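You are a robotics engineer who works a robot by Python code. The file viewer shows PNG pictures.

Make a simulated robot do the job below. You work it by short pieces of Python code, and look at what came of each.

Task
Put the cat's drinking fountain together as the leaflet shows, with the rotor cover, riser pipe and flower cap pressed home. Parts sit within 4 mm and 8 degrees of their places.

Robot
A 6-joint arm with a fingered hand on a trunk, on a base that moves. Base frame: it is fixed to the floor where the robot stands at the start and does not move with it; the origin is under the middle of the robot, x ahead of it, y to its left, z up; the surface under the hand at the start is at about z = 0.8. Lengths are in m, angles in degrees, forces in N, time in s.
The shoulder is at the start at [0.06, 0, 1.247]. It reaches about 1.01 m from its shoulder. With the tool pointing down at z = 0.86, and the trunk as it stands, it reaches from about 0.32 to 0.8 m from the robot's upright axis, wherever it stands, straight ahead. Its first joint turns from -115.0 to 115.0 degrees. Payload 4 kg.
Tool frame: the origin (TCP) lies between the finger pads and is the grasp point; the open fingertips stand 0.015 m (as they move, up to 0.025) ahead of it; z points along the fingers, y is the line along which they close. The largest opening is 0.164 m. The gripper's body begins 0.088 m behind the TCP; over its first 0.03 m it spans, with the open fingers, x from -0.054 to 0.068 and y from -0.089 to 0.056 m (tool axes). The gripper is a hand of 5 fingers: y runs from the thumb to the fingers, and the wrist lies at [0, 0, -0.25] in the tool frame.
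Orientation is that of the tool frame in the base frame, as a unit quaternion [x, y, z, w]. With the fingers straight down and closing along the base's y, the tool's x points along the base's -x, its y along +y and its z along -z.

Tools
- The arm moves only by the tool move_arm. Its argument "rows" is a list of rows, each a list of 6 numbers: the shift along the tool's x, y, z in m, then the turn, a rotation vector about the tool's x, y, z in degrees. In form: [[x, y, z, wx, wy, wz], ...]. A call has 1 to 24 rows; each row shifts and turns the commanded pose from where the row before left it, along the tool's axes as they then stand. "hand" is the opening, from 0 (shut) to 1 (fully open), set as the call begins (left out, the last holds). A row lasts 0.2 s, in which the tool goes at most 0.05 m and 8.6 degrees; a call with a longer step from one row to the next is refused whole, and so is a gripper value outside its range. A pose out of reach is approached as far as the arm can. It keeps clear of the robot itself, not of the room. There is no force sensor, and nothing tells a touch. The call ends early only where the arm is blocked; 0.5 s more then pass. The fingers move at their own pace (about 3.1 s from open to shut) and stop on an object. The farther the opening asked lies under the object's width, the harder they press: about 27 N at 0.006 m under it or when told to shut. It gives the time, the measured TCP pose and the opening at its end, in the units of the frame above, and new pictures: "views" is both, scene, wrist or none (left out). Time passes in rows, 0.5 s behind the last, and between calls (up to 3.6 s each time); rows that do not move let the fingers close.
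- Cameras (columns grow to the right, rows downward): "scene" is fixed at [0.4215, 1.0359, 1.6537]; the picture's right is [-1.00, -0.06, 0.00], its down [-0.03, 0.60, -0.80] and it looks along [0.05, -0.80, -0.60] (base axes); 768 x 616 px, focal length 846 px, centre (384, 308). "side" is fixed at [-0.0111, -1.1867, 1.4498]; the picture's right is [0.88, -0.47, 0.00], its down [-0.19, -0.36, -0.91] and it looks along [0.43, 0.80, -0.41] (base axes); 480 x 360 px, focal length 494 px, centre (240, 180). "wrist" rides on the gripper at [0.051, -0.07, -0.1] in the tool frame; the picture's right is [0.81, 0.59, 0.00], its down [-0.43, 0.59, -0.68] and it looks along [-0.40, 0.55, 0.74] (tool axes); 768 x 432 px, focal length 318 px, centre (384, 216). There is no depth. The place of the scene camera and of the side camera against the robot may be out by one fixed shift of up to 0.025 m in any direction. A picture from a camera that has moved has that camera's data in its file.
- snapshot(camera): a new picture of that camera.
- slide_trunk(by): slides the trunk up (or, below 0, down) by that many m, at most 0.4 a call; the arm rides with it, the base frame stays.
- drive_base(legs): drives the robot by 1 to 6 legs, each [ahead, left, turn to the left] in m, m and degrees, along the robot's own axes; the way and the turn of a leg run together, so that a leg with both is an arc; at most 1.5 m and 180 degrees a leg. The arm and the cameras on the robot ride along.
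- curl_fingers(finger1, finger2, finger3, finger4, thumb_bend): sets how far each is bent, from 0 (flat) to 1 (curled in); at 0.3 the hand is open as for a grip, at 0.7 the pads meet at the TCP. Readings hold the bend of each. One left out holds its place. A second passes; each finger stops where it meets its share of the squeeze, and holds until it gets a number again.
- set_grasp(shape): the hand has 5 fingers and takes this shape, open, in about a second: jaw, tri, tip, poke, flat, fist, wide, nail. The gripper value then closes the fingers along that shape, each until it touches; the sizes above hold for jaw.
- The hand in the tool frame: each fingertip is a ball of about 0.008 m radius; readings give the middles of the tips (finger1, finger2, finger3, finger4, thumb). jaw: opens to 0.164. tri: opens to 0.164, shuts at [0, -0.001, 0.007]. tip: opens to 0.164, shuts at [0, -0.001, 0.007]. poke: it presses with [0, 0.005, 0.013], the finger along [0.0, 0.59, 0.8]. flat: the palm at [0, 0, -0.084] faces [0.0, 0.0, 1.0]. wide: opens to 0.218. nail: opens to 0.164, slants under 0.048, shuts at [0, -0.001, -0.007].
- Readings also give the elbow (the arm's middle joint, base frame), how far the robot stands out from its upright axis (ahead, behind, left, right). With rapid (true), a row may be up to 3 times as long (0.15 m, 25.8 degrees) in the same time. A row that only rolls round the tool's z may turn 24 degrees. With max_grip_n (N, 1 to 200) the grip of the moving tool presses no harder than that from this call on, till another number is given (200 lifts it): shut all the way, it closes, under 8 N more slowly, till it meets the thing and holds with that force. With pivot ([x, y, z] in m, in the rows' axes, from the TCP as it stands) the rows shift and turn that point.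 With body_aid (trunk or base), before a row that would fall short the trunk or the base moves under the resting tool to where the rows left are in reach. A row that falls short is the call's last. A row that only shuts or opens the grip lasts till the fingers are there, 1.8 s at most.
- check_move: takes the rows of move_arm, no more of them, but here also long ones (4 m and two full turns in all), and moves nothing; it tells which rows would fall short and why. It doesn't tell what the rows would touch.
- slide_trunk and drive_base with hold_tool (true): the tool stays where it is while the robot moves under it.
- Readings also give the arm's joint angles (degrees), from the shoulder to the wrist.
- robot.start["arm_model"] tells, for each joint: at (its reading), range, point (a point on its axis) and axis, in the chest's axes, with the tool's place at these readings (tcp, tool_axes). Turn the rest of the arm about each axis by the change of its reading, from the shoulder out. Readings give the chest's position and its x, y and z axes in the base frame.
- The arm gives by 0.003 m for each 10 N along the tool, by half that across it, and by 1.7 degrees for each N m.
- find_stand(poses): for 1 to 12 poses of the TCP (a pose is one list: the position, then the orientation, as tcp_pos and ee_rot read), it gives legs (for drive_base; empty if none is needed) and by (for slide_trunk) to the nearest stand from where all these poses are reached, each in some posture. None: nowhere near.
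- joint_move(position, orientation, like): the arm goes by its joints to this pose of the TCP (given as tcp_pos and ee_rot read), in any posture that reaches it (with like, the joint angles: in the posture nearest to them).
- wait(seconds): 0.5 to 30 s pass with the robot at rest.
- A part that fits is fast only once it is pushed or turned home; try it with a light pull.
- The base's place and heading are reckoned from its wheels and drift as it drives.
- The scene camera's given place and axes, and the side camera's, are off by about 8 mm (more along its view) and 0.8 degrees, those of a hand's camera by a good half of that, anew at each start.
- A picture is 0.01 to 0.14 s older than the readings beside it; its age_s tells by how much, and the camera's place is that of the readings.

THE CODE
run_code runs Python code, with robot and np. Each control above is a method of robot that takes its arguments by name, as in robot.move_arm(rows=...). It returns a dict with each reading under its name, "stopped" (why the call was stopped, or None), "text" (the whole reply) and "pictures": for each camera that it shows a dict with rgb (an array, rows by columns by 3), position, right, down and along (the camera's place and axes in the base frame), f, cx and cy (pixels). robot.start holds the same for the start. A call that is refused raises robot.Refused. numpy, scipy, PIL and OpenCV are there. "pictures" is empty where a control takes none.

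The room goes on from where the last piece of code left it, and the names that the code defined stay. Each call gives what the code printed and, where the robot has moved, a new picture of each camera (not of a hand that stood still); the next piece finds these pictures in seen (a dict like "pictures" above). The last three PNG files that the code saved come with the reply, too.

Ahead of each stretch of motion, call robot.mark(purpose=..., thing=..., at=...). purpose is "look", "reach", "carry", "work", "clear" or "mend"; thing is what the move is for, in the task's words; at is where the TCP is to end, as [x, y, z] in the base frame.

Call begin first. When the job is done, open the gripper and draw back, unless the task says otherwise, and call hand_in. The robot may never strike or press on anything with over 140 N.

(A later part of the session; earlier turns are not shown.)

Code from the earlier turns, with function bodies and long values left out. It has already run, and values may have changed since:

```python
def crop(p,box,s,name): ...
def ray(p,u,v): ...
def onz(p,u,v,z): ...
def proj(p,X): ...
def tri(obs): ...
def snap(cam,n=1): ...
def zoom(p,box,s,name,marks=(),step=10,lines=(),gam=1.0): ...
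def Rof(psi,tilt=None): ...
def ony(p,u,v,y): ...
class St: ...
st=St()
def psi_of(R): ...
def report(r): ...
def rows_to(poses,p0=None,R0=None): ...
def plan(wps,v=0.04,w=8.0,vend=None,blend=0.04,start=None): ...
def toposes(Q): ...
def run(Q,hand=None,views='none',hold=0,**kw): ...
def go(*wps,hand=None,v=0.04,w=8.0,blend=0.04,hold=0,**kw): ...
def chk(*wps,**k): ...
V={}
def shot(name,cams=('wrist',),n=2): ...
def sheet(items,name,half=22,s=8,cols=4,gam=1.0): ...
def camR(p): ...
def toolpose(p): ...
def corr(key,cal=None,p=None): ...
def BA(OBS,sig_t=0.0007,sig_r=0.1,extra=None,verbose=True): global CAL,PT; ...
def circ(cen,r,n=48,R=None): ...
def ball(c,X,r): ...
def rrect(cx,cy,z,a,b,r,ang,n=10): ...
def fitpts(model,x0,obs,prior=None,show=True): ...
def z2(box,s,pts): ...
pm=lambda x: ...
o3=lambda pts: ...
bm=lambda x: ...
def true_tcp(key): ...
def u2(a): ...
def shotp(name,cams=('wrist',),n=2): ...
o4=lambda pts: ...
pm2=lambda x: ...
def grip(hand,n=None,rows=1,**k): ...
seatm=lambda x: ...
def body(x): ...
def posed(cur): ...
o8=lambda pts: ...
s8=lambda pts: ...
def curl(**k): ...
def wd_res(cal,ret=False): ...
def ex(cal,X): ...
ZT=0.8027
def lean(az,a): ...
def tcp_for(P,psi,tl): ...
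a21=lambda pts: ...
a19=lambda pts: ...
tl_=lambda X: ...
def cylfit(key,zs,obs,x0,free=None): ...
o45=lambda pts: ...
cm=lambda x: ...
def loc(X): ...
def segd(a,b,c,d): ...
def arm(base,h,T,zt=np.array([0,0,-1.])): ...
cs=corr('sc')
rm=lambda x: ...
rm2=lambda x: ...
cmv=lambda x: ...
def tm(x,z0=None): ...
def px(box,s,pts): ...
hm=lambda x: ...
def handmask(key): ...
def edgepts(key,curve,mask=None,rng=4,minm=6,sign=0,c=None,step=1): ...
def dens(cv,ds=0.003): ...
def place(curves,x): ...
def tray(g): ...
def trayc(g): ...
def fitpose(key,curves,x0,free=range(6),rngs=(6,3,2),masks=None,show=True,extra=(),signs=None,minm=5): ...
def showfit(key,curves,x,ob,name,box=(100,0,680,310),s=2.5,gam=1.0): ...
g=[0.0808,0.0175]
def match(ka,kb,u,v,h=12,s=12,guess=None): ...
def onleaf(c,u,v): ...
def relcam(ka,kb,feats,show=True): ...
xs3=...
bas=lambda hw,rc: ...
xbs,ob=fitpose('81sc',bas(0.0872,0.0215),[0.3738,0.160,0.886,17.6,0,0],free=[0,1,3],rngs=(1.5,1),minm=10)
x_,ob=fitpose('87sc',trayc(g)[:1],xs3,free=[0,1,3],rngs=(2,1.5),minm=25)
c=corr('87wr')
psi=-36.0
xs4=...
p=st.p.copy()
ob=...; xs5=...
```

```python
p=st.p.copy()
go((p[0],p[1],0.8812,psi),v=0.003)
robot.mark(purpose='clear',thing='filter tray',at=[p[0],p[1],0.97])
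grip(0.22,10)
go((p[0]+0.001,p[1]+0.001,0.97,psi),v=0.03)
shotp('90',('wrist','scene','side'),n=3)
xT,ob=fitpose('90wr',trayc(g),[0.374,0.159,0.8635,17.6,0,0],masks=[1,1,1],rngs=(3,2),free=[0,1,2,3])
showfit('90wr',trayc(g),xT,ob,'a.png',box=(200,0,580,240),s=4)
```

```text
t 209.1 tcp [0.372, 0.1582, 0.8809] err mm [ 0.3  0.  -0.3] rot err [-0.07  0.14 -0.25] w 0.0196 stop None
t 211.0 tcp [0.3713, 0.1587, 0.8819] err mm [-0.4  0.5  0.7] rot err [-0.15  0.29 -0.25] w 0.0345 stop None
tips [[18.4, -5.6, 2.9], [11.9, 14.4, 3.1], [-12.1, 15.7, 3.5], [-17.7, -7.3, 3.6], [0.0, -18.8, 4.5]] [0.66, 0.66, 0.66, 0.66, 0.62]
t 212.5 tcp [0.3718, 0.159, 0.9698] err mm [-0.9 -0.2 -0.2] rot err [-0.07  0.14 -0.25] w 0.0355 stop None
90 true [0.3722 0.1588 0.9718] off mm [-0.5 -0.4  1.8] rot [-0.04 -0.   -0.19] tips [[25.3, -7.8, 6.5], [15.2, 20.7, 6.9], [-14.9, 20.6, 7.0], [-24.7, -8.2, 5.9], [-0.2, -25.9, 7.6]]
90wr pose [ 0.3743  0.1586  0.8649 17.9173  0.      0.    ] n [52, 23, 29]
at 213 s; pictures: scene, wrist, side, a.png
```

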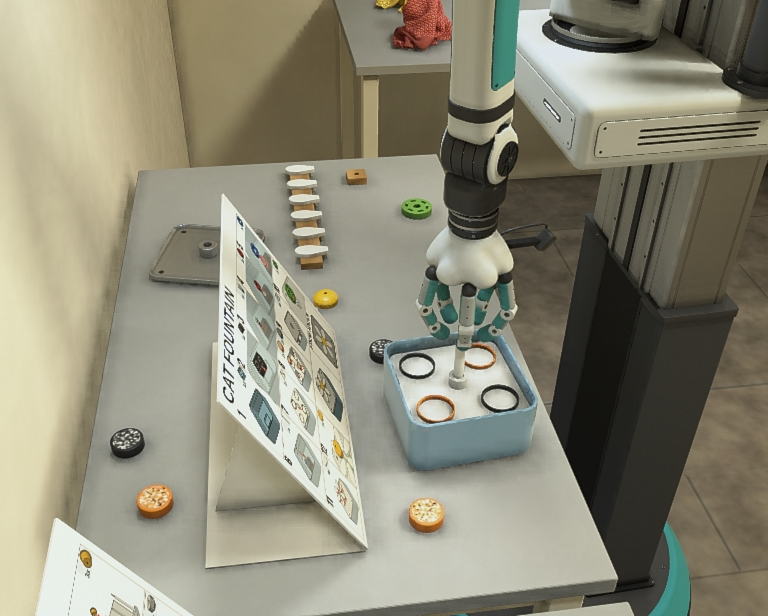

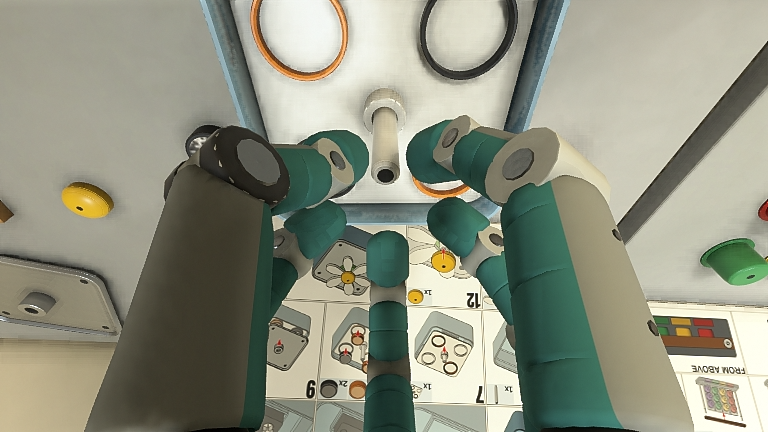

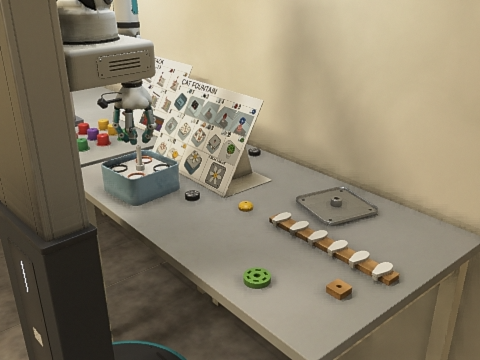

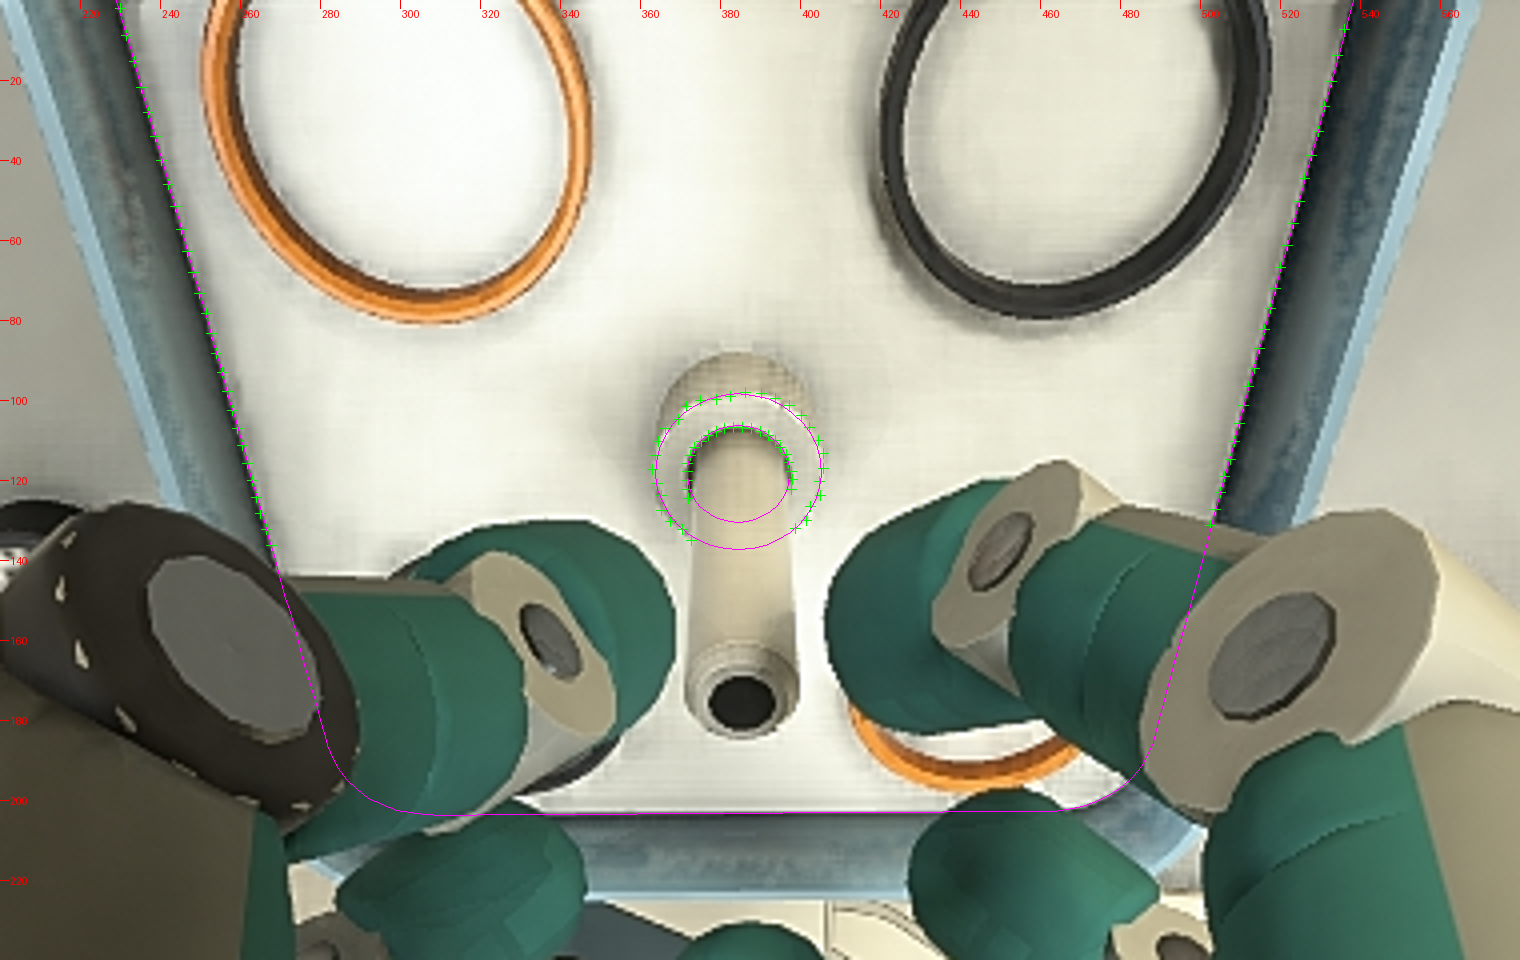

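```python
zp=xT[2]+0.003
ringm=lambda x:[circ([x[0],x[1],zp+x[2]],x[3]),circ([x[0],x[1],zp],x[4]),circ([x[0],x[1],zp+x[2]],x[4]),circ([x[0],x[1],zp],x[3])]
b=(200,0)
ob=[('90wr',0,px(b,4,[(201,80),(222,185),(290,275),(430,323),(540,283),(592,150)])),('90wr',1,px(b,4,[(237,70),(255,165),(320,250),(440,289),(530,255)])),('90wr',2,px(b,4,[(570,140),(545,40),(440,304)]))]
RC={k:xT[:2]+0.045*(sx*u2(xT[3])+sy*u2(xT[3]+90)) for k,(sx,sy) in dict(pp=(1,1),mp=(-1,1),mm=(-1,-1),pm=(1,-1)).items()}
x=fitpts(ringm,[*RC['mm'],0.005,0.0255,0.023],ob);print((x[:2]-RC['mm'])*1000, RC)
robot.mark(purpose='reach',thing='black filter puck',at=[0.4835,0.0293,0.82])
psi=-45.4
wp=[(0.43,0.09,0.97,-41),(0.4838,0.0285,0.925,psi),(0.4838,0.0290,0.862,psi)]
chk(*wp,blend=0.04)
go(*wp,blend=0.04,hand=0.34)
shotp('91',('wrist','scene'),n=2)
c=corr('91wr');T=c['T']
zoom(V['91wr'],(335,95,445,205),8,'a.png',gam=0.7,step=5,marks=[tuple(proj(c,PT['blk1']))])
```

```text
fit [0.3449 0.1014 0.0056 0.026  0.023 ] rms 0.6 n 14
[-0.3554 -0.5453] {'pp': array([0.4032, 0.2152]), 'mp': array([0.3176, 0.1875]), 'mm': array([0.3453, 0.1019]), 'pm': array([0.4309, 0.1296])}
8 every row is in reach
fingertips at the last pose, as now bent (base frame): [[0.46, 0.041, 0.855], [0.488, 0.054, 0.855], [0.509, 0.033, 0.855], [0.495, 0.005, 0.856], [0.465, 0.011, 0.855]]
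t 214.5 tcp [0.4837, 0.0287, 0.8621] err mm [-0.1 -0.3  0.1] rot err [ 0.06 -0.15  0.22] w 0.0539 stop None
91 true [0.4839 0.0279 0.8631] off mm [ 0.1 -1.1  1.1] rot [-0.11 -0.16  0.31] tips [[33.7, -10.2, 7.7], [20.1, 29.3, 6.5], [-21.0, 28.2, 7.3], [-34.4, -10.7, 6.3], [0.6, -34.5, 6.6]]
at 215 s; pictures: scene, wrist, side, a.png
```

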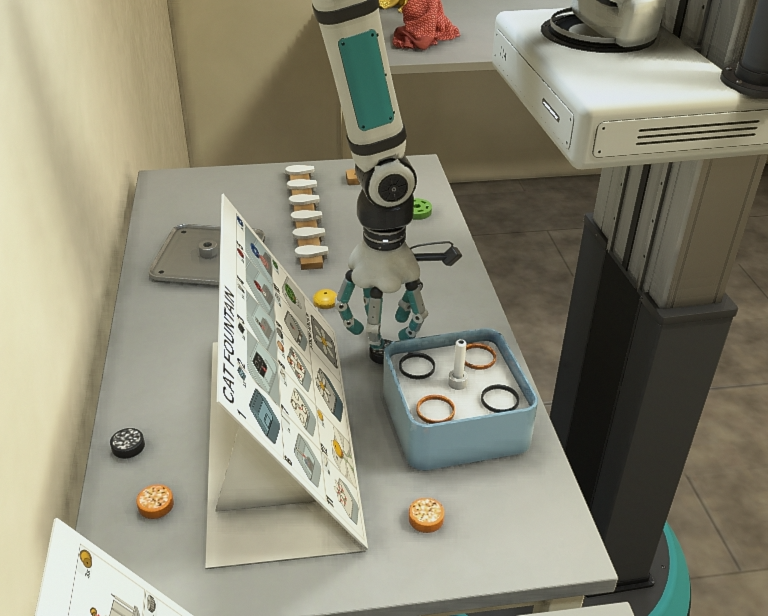

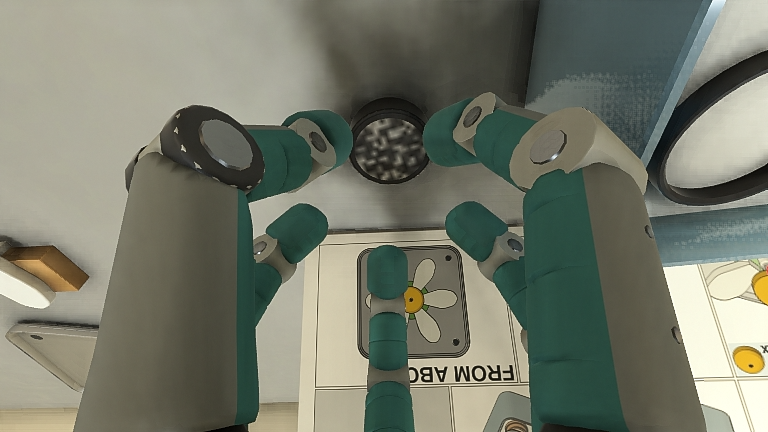

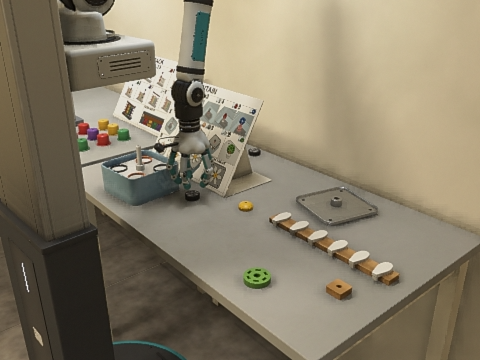

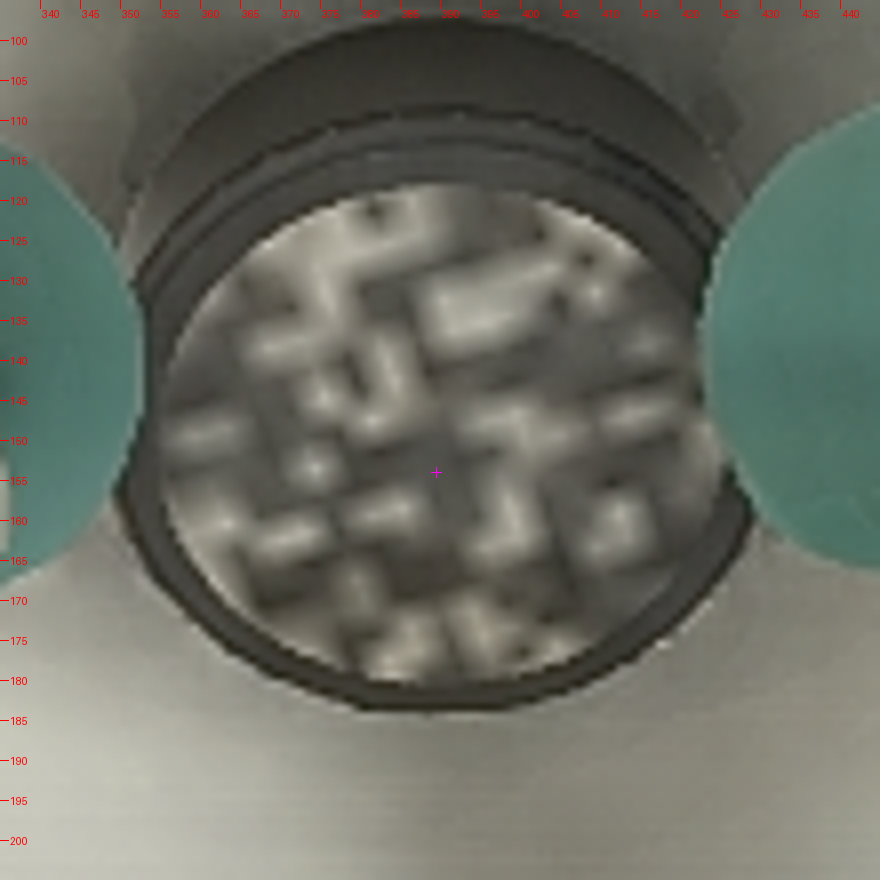

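```python
pk=lambda x:[circ([x[0],x[1],ZT],x[2]),circ([x[0],x[1],ZT+x[3]],x[2]),circ([x[0],x[1],ZT+x[4]],x[5])]
b=(335,95)
ob=[('91wr',0,px(b,8,[(440,15),(300,52),(200,125),(580,45),(680,120)])),('91wr',1,px(b,8,[(440,107),(300,135),(190,215),(600,140),(700,210),(115,500),(200,630),(320,692),(440,713),(600,675),(700,600),(750,530)])),('91wr',2,px(b,8,[(440,184),(300,215),(190,310),(162,440),(200,570),(320,655),(450,683),(600,640),(700,540),(725,450),(620,240)]))]
xk=fitpts(pk,[0.4835,0.0293,0.021,0.012,0.014,0.018],ob);print((xk[:2]-T[:2])*1000)
zoom(V['91wr'],(335,90,445,195),8,'a.png',gam=0.7,step=5,lines=[proj(c,q) for q in pk(xk)])
```

```text
fit [0.4823 0.0295 0.0218 0.0127 0.0144 0.0181] rms 0.37 n 28
[-1.6311  1.5417]
at 215 s; pictures: a.png
```

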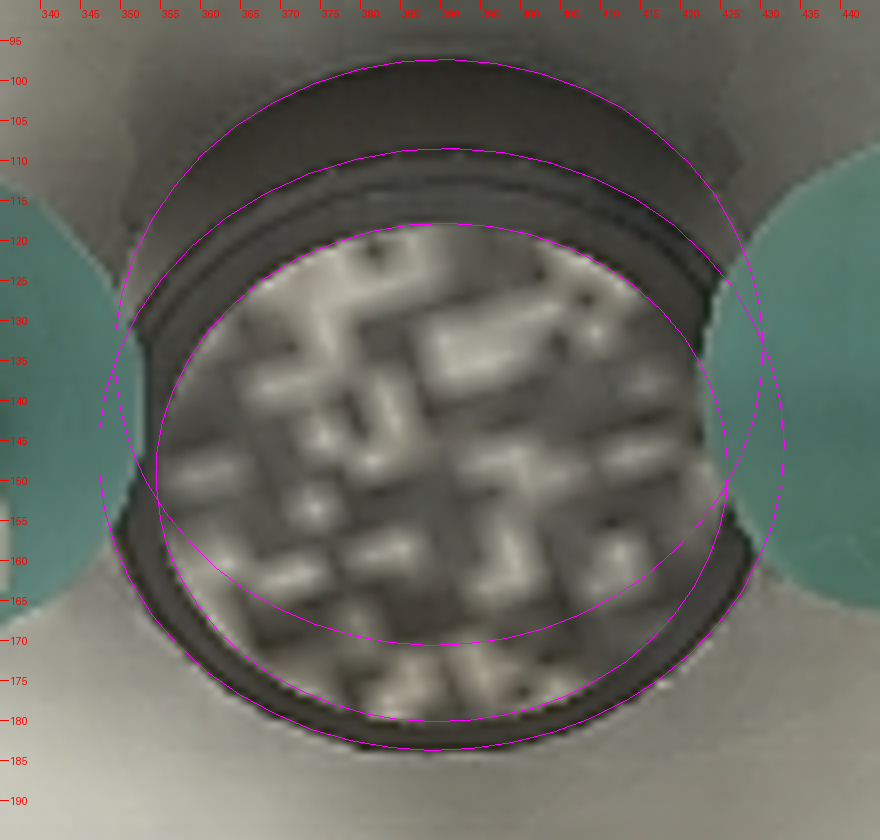

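```python
p=st.p.copy();q=p[:2]+xk[:2]-T[:2]
go((q[0],q[1],0.84,psi),(q[0],q[1],0.8184,psi),v=0.018,blend=0.005)
shotp('92')
r=grip(0.0,10)
robot.mark(purpose='carry',thing='black filter puck',at=[*RC['pm'],0.889])
go((q[0],q[1],0.85,psi),v=0.02)
shotp('93',('wrist','scene'))
sheet([('92wr',388,200),('93wr',388,200)],'a.png',half=65,s=5,cols=2,gam=0.7)
```

```text
t 215.7 tcp [0.4832, 0.0304, 0.8191] err mm [ 1.  -0.1  0.7] rot err [-0.04 -0.11  0.22] w 0.0539 stop None
92 true [0.4833 0.0299 0.8193] off mm [ 1.1 -0.6  0.9] rot [-0.01 -0.09  0.1 ] tips [[33.7, -10.2, 7.7], [20.1, 29.3, 6.5], [-21.0, 28.2, 7.3], [-34.4, -10.7, 6.3], [0.6, -34.5, 6.6]]
t 217.2 tcp [0.4833, 0.0304, 0.8193] err mm [ 1.1 -0.1  0.9] rot err [-0.04 -0.11  0.22] w 0.0387 stop None
tips [[26.5, -8.1, 6.5], [16.2, 20.9, 6.7], [-15.3, 21.9, 7.6], [-25.9, -7.1, 5.7], [0.4, -28.0, 6.5]] [0.61, 0.61, 0.61, 0.61, 0.6]
t 218.2 tcp [0.4828, 0.0308, 0.8509] err mm [0.6 0.3 0.9] rot err [-0.04 -0.11  0.22] w 0.0387 stop None
93 true [0.4832 0.0296 0.8515] off mm [ 1.  -0.9  1.5] rot [-0.01 -0.23  0.23] tips [[26.5, -8.1, 6.5], [16.2, 20.9, 6.7], [-15.3, 21.9, 7.6], [-26.7, -7.9, 7.1], [0.4, -28.0, 6.5]]
at 218 s; pictures: scene, wrist, side, a.png
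```

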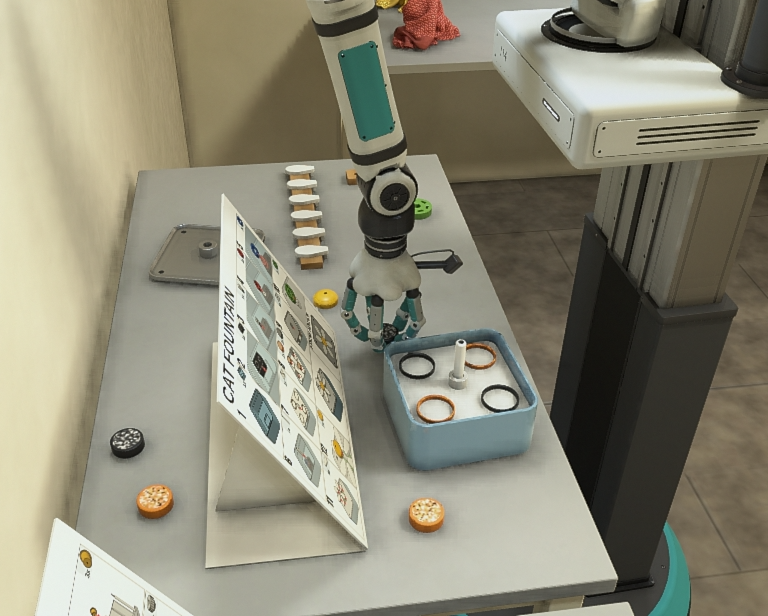

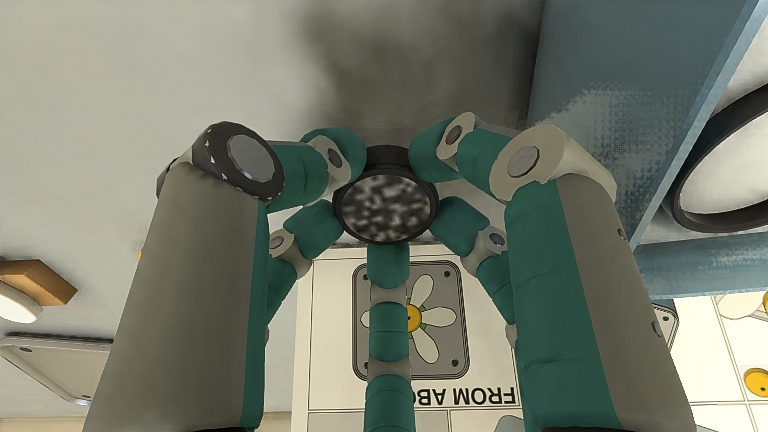

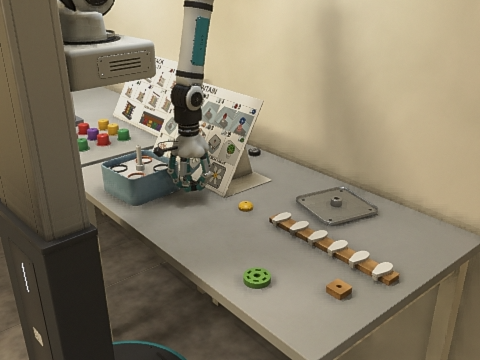

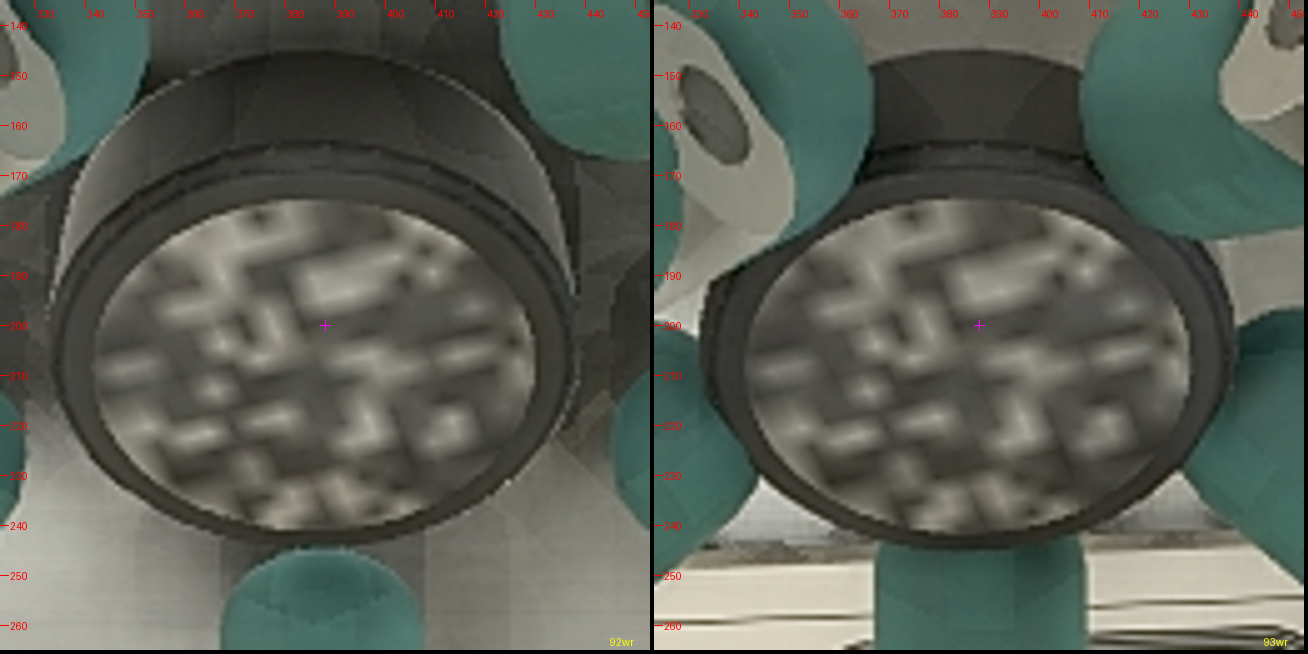

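```python
p=st.p.copy();psi=-9.4;q=RC['pm']
wp=[(p[0],p[1],0.93,-38),(q[0]+0.002,q[1]-0.004,0.93,psi),(q[0],q[1],0.906,psi)]
chk(*wp,blend=0.035,v=0.03)
go(*wp,blend=0.035,v=0.03)
shotp('94',('wrist','scene'),n=2)
c=corr('94wr');T=c['T']
zoom(V['94wr'],(300,90,480,260),6,'a.png',gam=0.8,lines=[proj(c,cv) for cv in ringm([*q,0.0056,0.026,0.023])[:2]])
```

```text
8 every row is in reach
fingertips at the last pose, as now bent (base frame): [[0.404, 0.126, 0.9], [0.418, 0.153, 0.899], [0.449, 0.149, 0.899], [0.455, 0.118, 0.899], [0.426, 0.102, 0.9]]
t 220.2 tcp [0.4306, 0.1307, 0.9052] err mm [-0.3  1.1 -0.8] rot err [-0.23  0.02 -0.  ] w 0.0387 stop None
94 true [0.4316 0.1299 0.9066] off mm [0.7 0.3 0.6] rot [-0.07 -0.04 -0.1 ] tips [[26.5, -8.1, 6.5], [15.2, 21.1, 6.8], [-16.2, 20.7, 6.4], [-25.9, -8.5, 7.1], [0.4, -28.0, 6.5]]
at 220 s; pictures: scene, wrist, side, a.png
```

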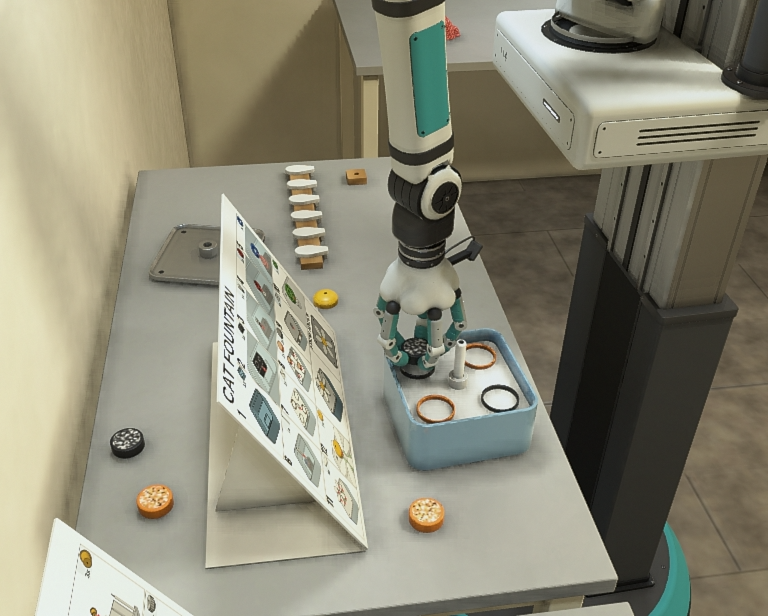

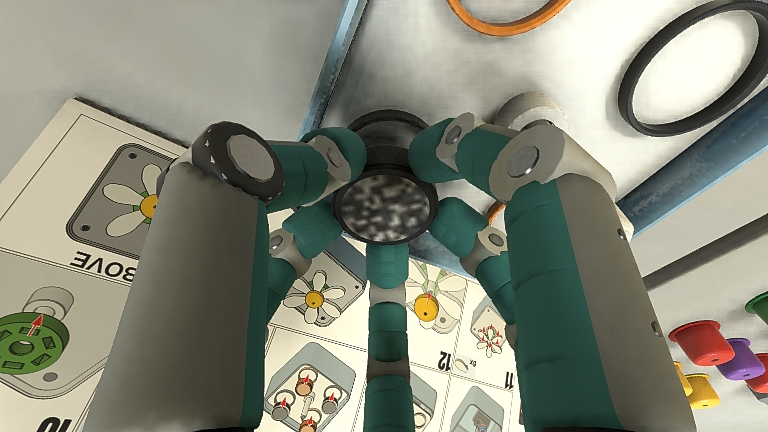

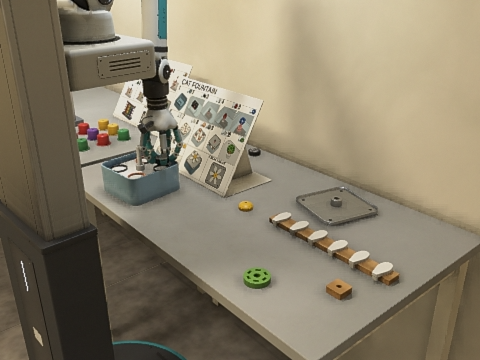

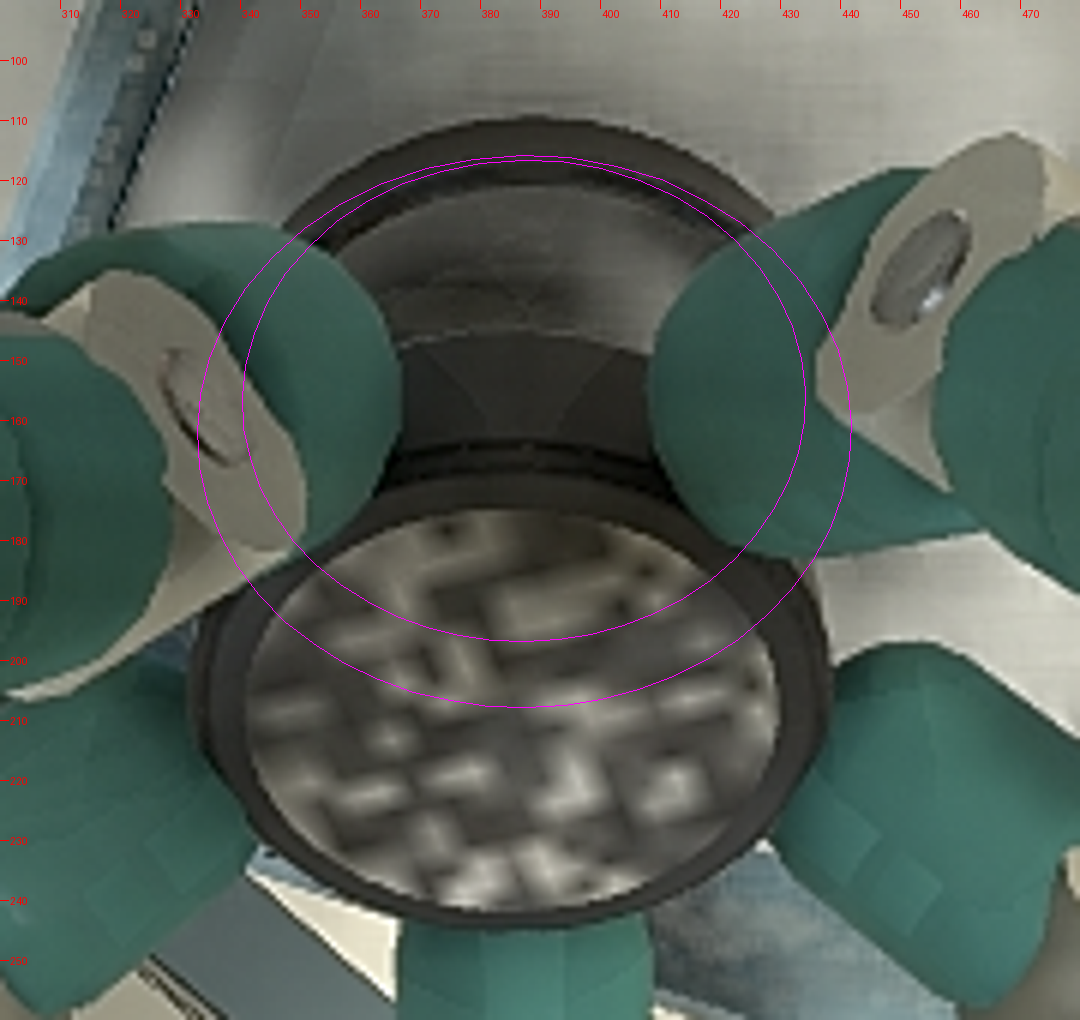

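```python
def arc(r,z,az,half,n=15):
    a=np.radians(np.linspace(az-half,az+half,n));return np.stack([r*np.cos(a),r*np.sin(a),0*a+z],1)
def puckfit(key,dz,psi,show=True):
    T=corr(key)['T'];az=psi-126
    cv=[circ([0,0,0.0144],0.0181,n=40),arc(0.0218,0,az,17,7)]
    x,ob=fitpose(key,cv,[T[0],T[1],T[2]+dz,0,0,0],free=[0,1],masks=[0,0],rngs=(4,2.5,1.5),show=False,minm=3)
    return x,cv,ob
def ringfit(key,q,psi,half=45):
    az=psi-126
    cv=[arc(0.026,0,az,half),arc(0.023,0.0056,az,half)]
    x,ob=fitpose(key,cv,[q[0],q[1],zp,0,0,0],free=[0,1],masks=[0,0],rngs=(4,2.5,1.5),show=False,minm=4)
    return x,cv,ob
def pkcheck(key,q,psi,dz,half=42):
    c=corr(key);xp_,cv1,ob1=puckfit(key,dz,psi);xr_,cv2,ob2=ringfit(key,q,psi,half)
    zoom(V[key],(310,90,470,255),6,'a.png',gam=0.8,lines=[proj(c,v) for v in place(cv1,xp_)+place(cv2,xr_)],marks=[(u,v,(0,255,0)) for o in ob1+ob2 for u,v in o[2]])
    d=xr_[:2]-xp_[:2];print('puck-T',np.round((xp_[:3]-c['T'])*1000,1),'ring-q',np.round((xr_[:2]-q)*1000,1),'move',np.round(d*1000,1));return d
dzp=ZT-0.8193
print((puckfit('92wr',dzp,-45.4)[0][:3]-corr('92wr')['T'])*1000)
d=pkcheck('94wr',q,psi,dzp)
```

```text
[ -0.1236  -0.7031 -16.6   ]
puck-T [  0.5  -0.8 -16.6] ring-q [-0.7  0. ] move [-1.9  0.5]
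at 220 s; pictures: a.png
```

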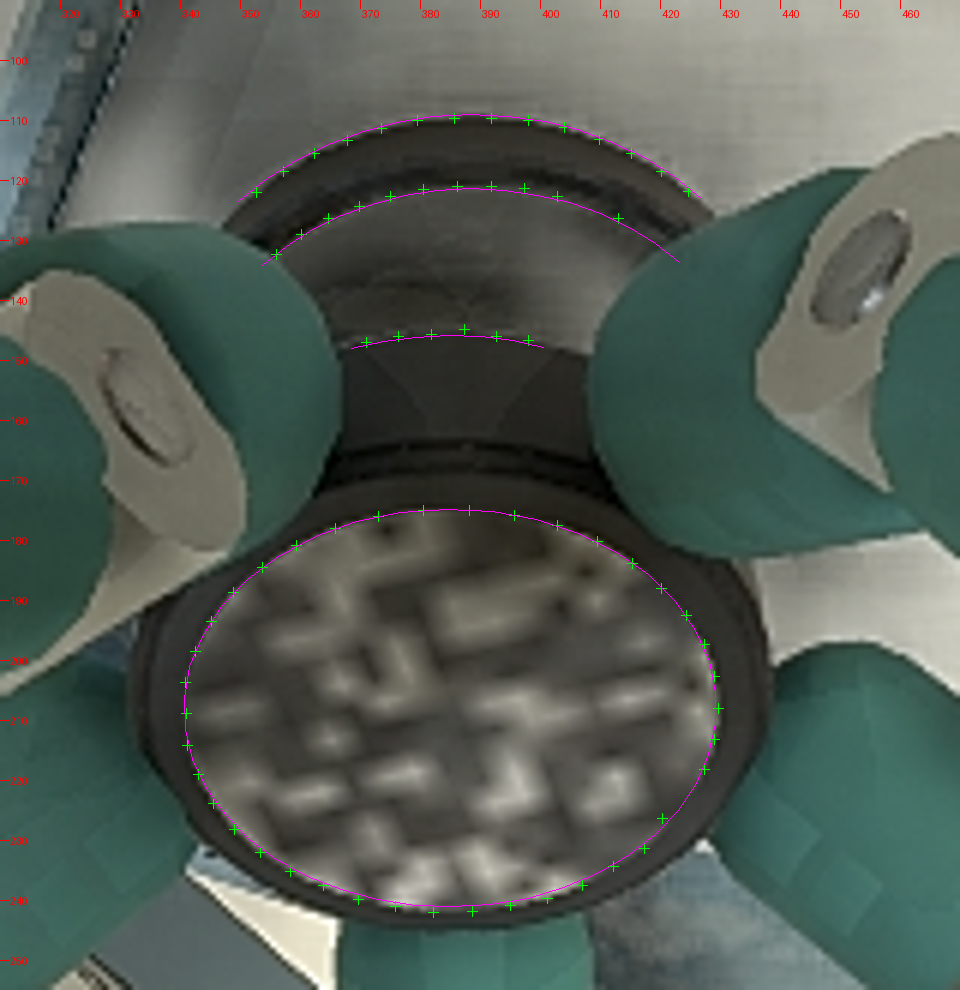

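```python
p=st.p.copy()
go((p[0]+d[0],p[1]+d[1],0.897,psi),(p[0]+d[0],p[1]+d[1],0.8878,psi),v=0.006,blend=0.003)
shotp('95',('wrist','scene'),n=2)
d=pkcheck('95wr',q,psi,dzp,half=20)
zoom(V['95sc'],(370,310,480,410),8,'b.png')
```

```text
t 221.5 tcp [0.4289, 0.1307, 0.8883] err mm [-0.1  0.6  0.5] rot err [-0.12 -0.1  -0.12] w 0.0387 stop None
95 true [0.4297 0.1297 0.8873] off mm [ 0.6 -0.4 -0.5] rot [-0.15 -0.05 -0.02] tips [[26.5, -8.1, 6.5], [15.2, 21.1, 6.8], [-15.3, 21.8, 6.7], [-25.9, -8.5, 7.1], [-0.1, -27.9, 6.8]]
puck-T [  0.6  -0.8 -16.6] ring-q [ 2.3 -0.9] move [ 3.  -0.3]
at 221 s; pictures: scene, wrist, side, a.png, b.png
```

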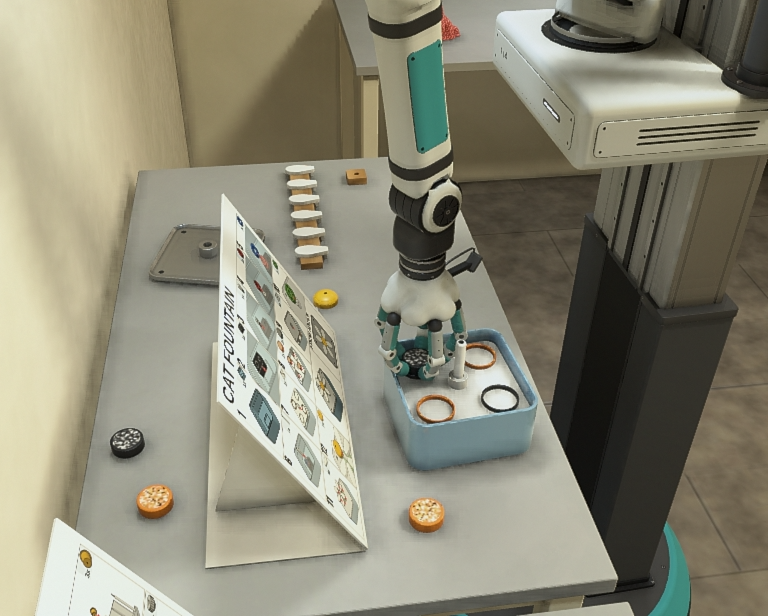

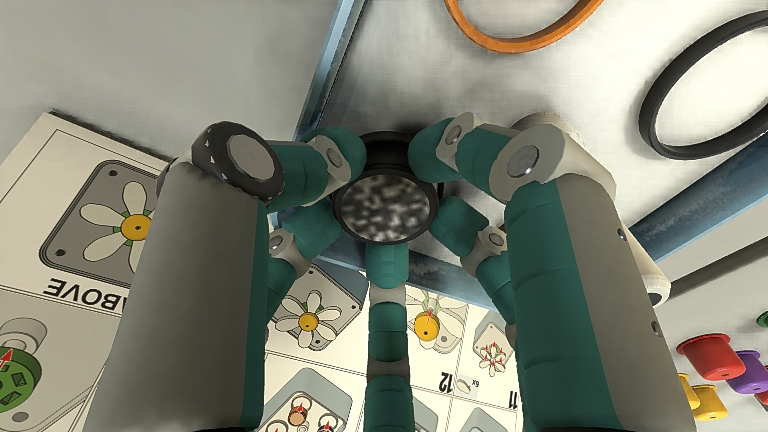

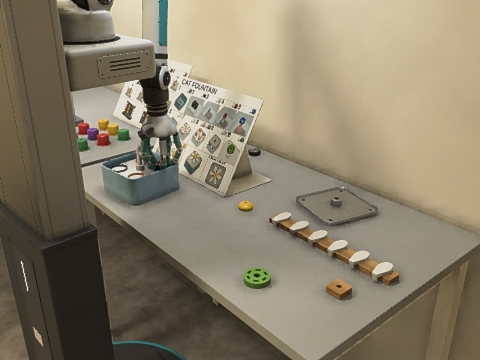

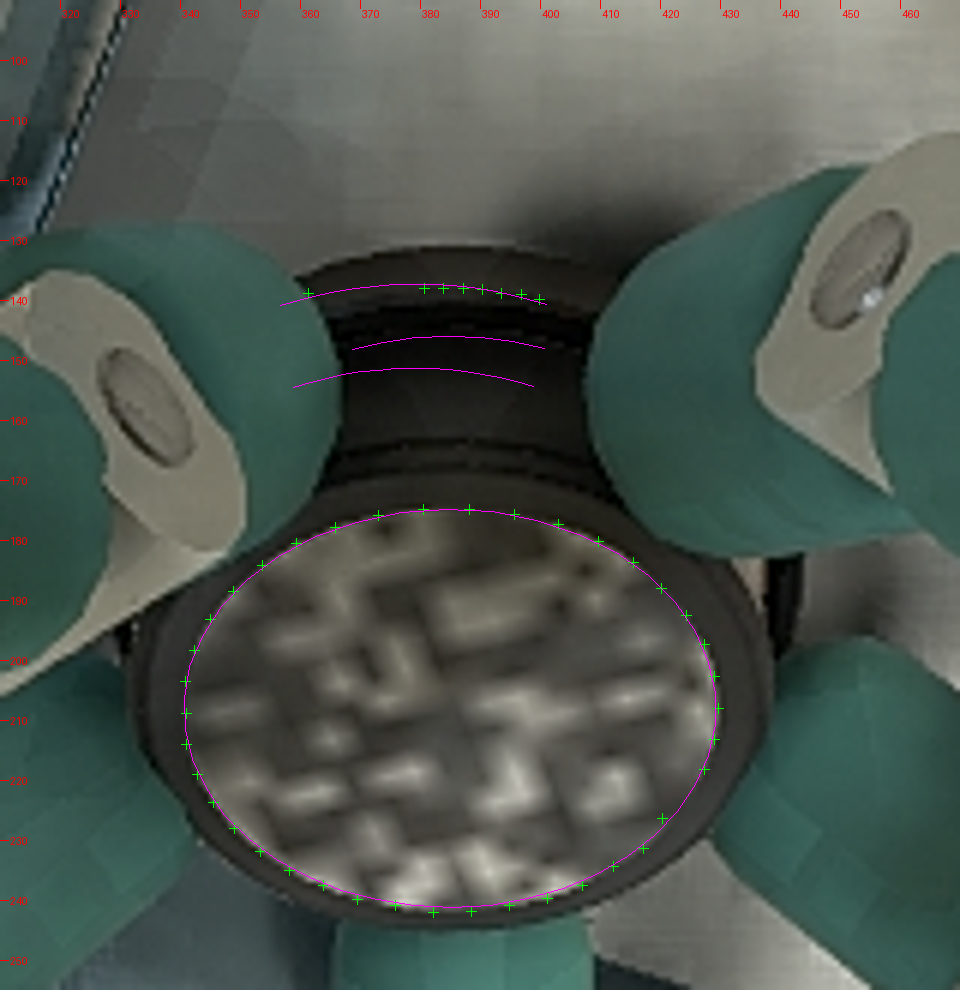

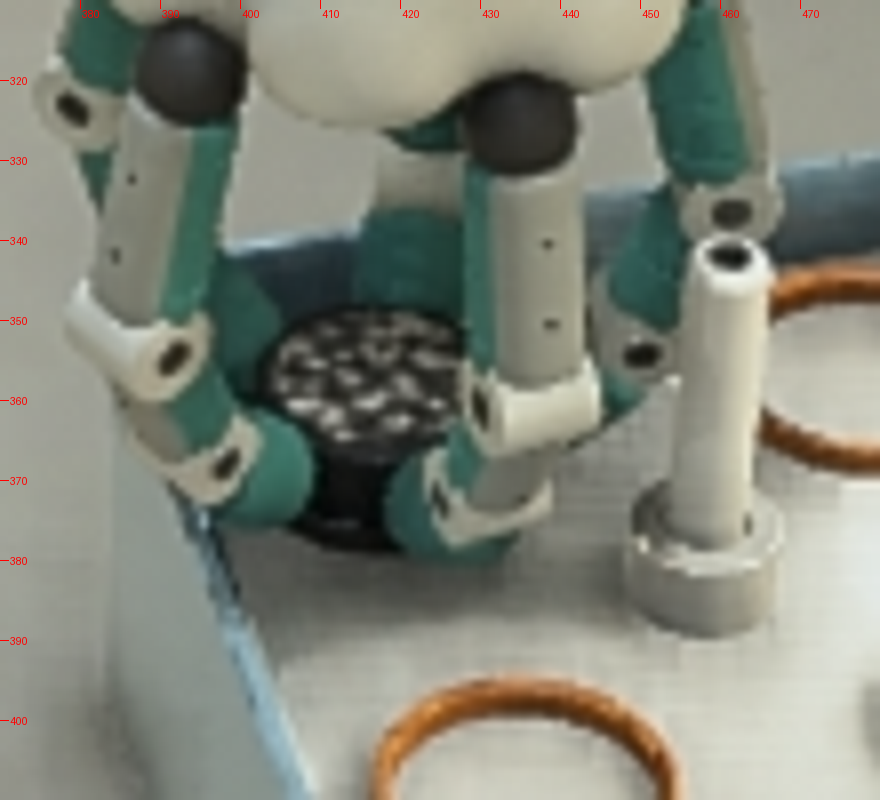

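```python
c=corr('95wr');xp_=puckfit('95wr',dzp,psi)[0]
for z in (zp-0.001,zp):
    r_=onz(c,386.3,131.0,z)[:2]+0.026*u2(psi+54);dd=r_-xp_[:2];print(z,np.round([dd@u2(psi+54),dd@u2(psi+144)],4))
print(c['T'],st.last['tcp_pos'])
```

```text
0.8668806959613057 [-0.0003  0.0007]
0.8678806959613057 [-0.0008  0.0006]
[0.4297 0.1297 0.8873] [0.4289, 0.1307, 0.8883]
at 221 s; pictures: none, as the robot has not moved
```

```python
p=st.p.copy()
robot.mark(purpose='clear',thing='black filter puck',at=[p[0],p[1],0.93])
grip(0.29,10)
shot('96',('wrist','scene'))
go((p[0],p[1],0.93,psi),v=0.02)
shotp('97',('wrist','scene'),n=2)
sheet([('96wr',388,180),('97wr',388,140)],'a.png',half=75,s=4.5,cols=2,gam=0.6)
zoom(V['97sc'],(375,320,545,440),7,'b.png',lines=[proj(cs,v) for v in place(bas(0.0872,0.0215),xbs)])
```

```text
t 223.0 tcp [0.4289, 0.1297, 0.8888] err mm [-0.1 -0.4  1. ] rot err [ 0.1  -0.24  0.11] w 0.0474 stop None
tips [[30.3, -9.6, 6.1], [18.4, 24.8, 7.1], [-17.1, 23.8, 5.2], [-29.9, -10.4, 6.8], [0.2, -32.7, 5.9]] [0.59, 0.59, 0.6, 0.58, 0.58]
t 224.3 tcp [0.4278, 0.1306, 0.9303] err mm [-1.2  0.5  0.3] rot err [-0.01 -0.11 -0.  ] w 0.048 stop None
97 true [0.4271 0.1308 0.93  ] off mm [-2.   0.7  0. ] rot [-0.03 -0.16 -0.15] tips [[30.4, -11.0, 6.4], [19.2, 26.1, 7.1], [-19.5, 26.0, 6.6], [-31.1, -9.7, 5.7], [0.1, -31.4, 6.1]]
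at 224 s; pictures: scene, wrist, side, a.png, b.png
```

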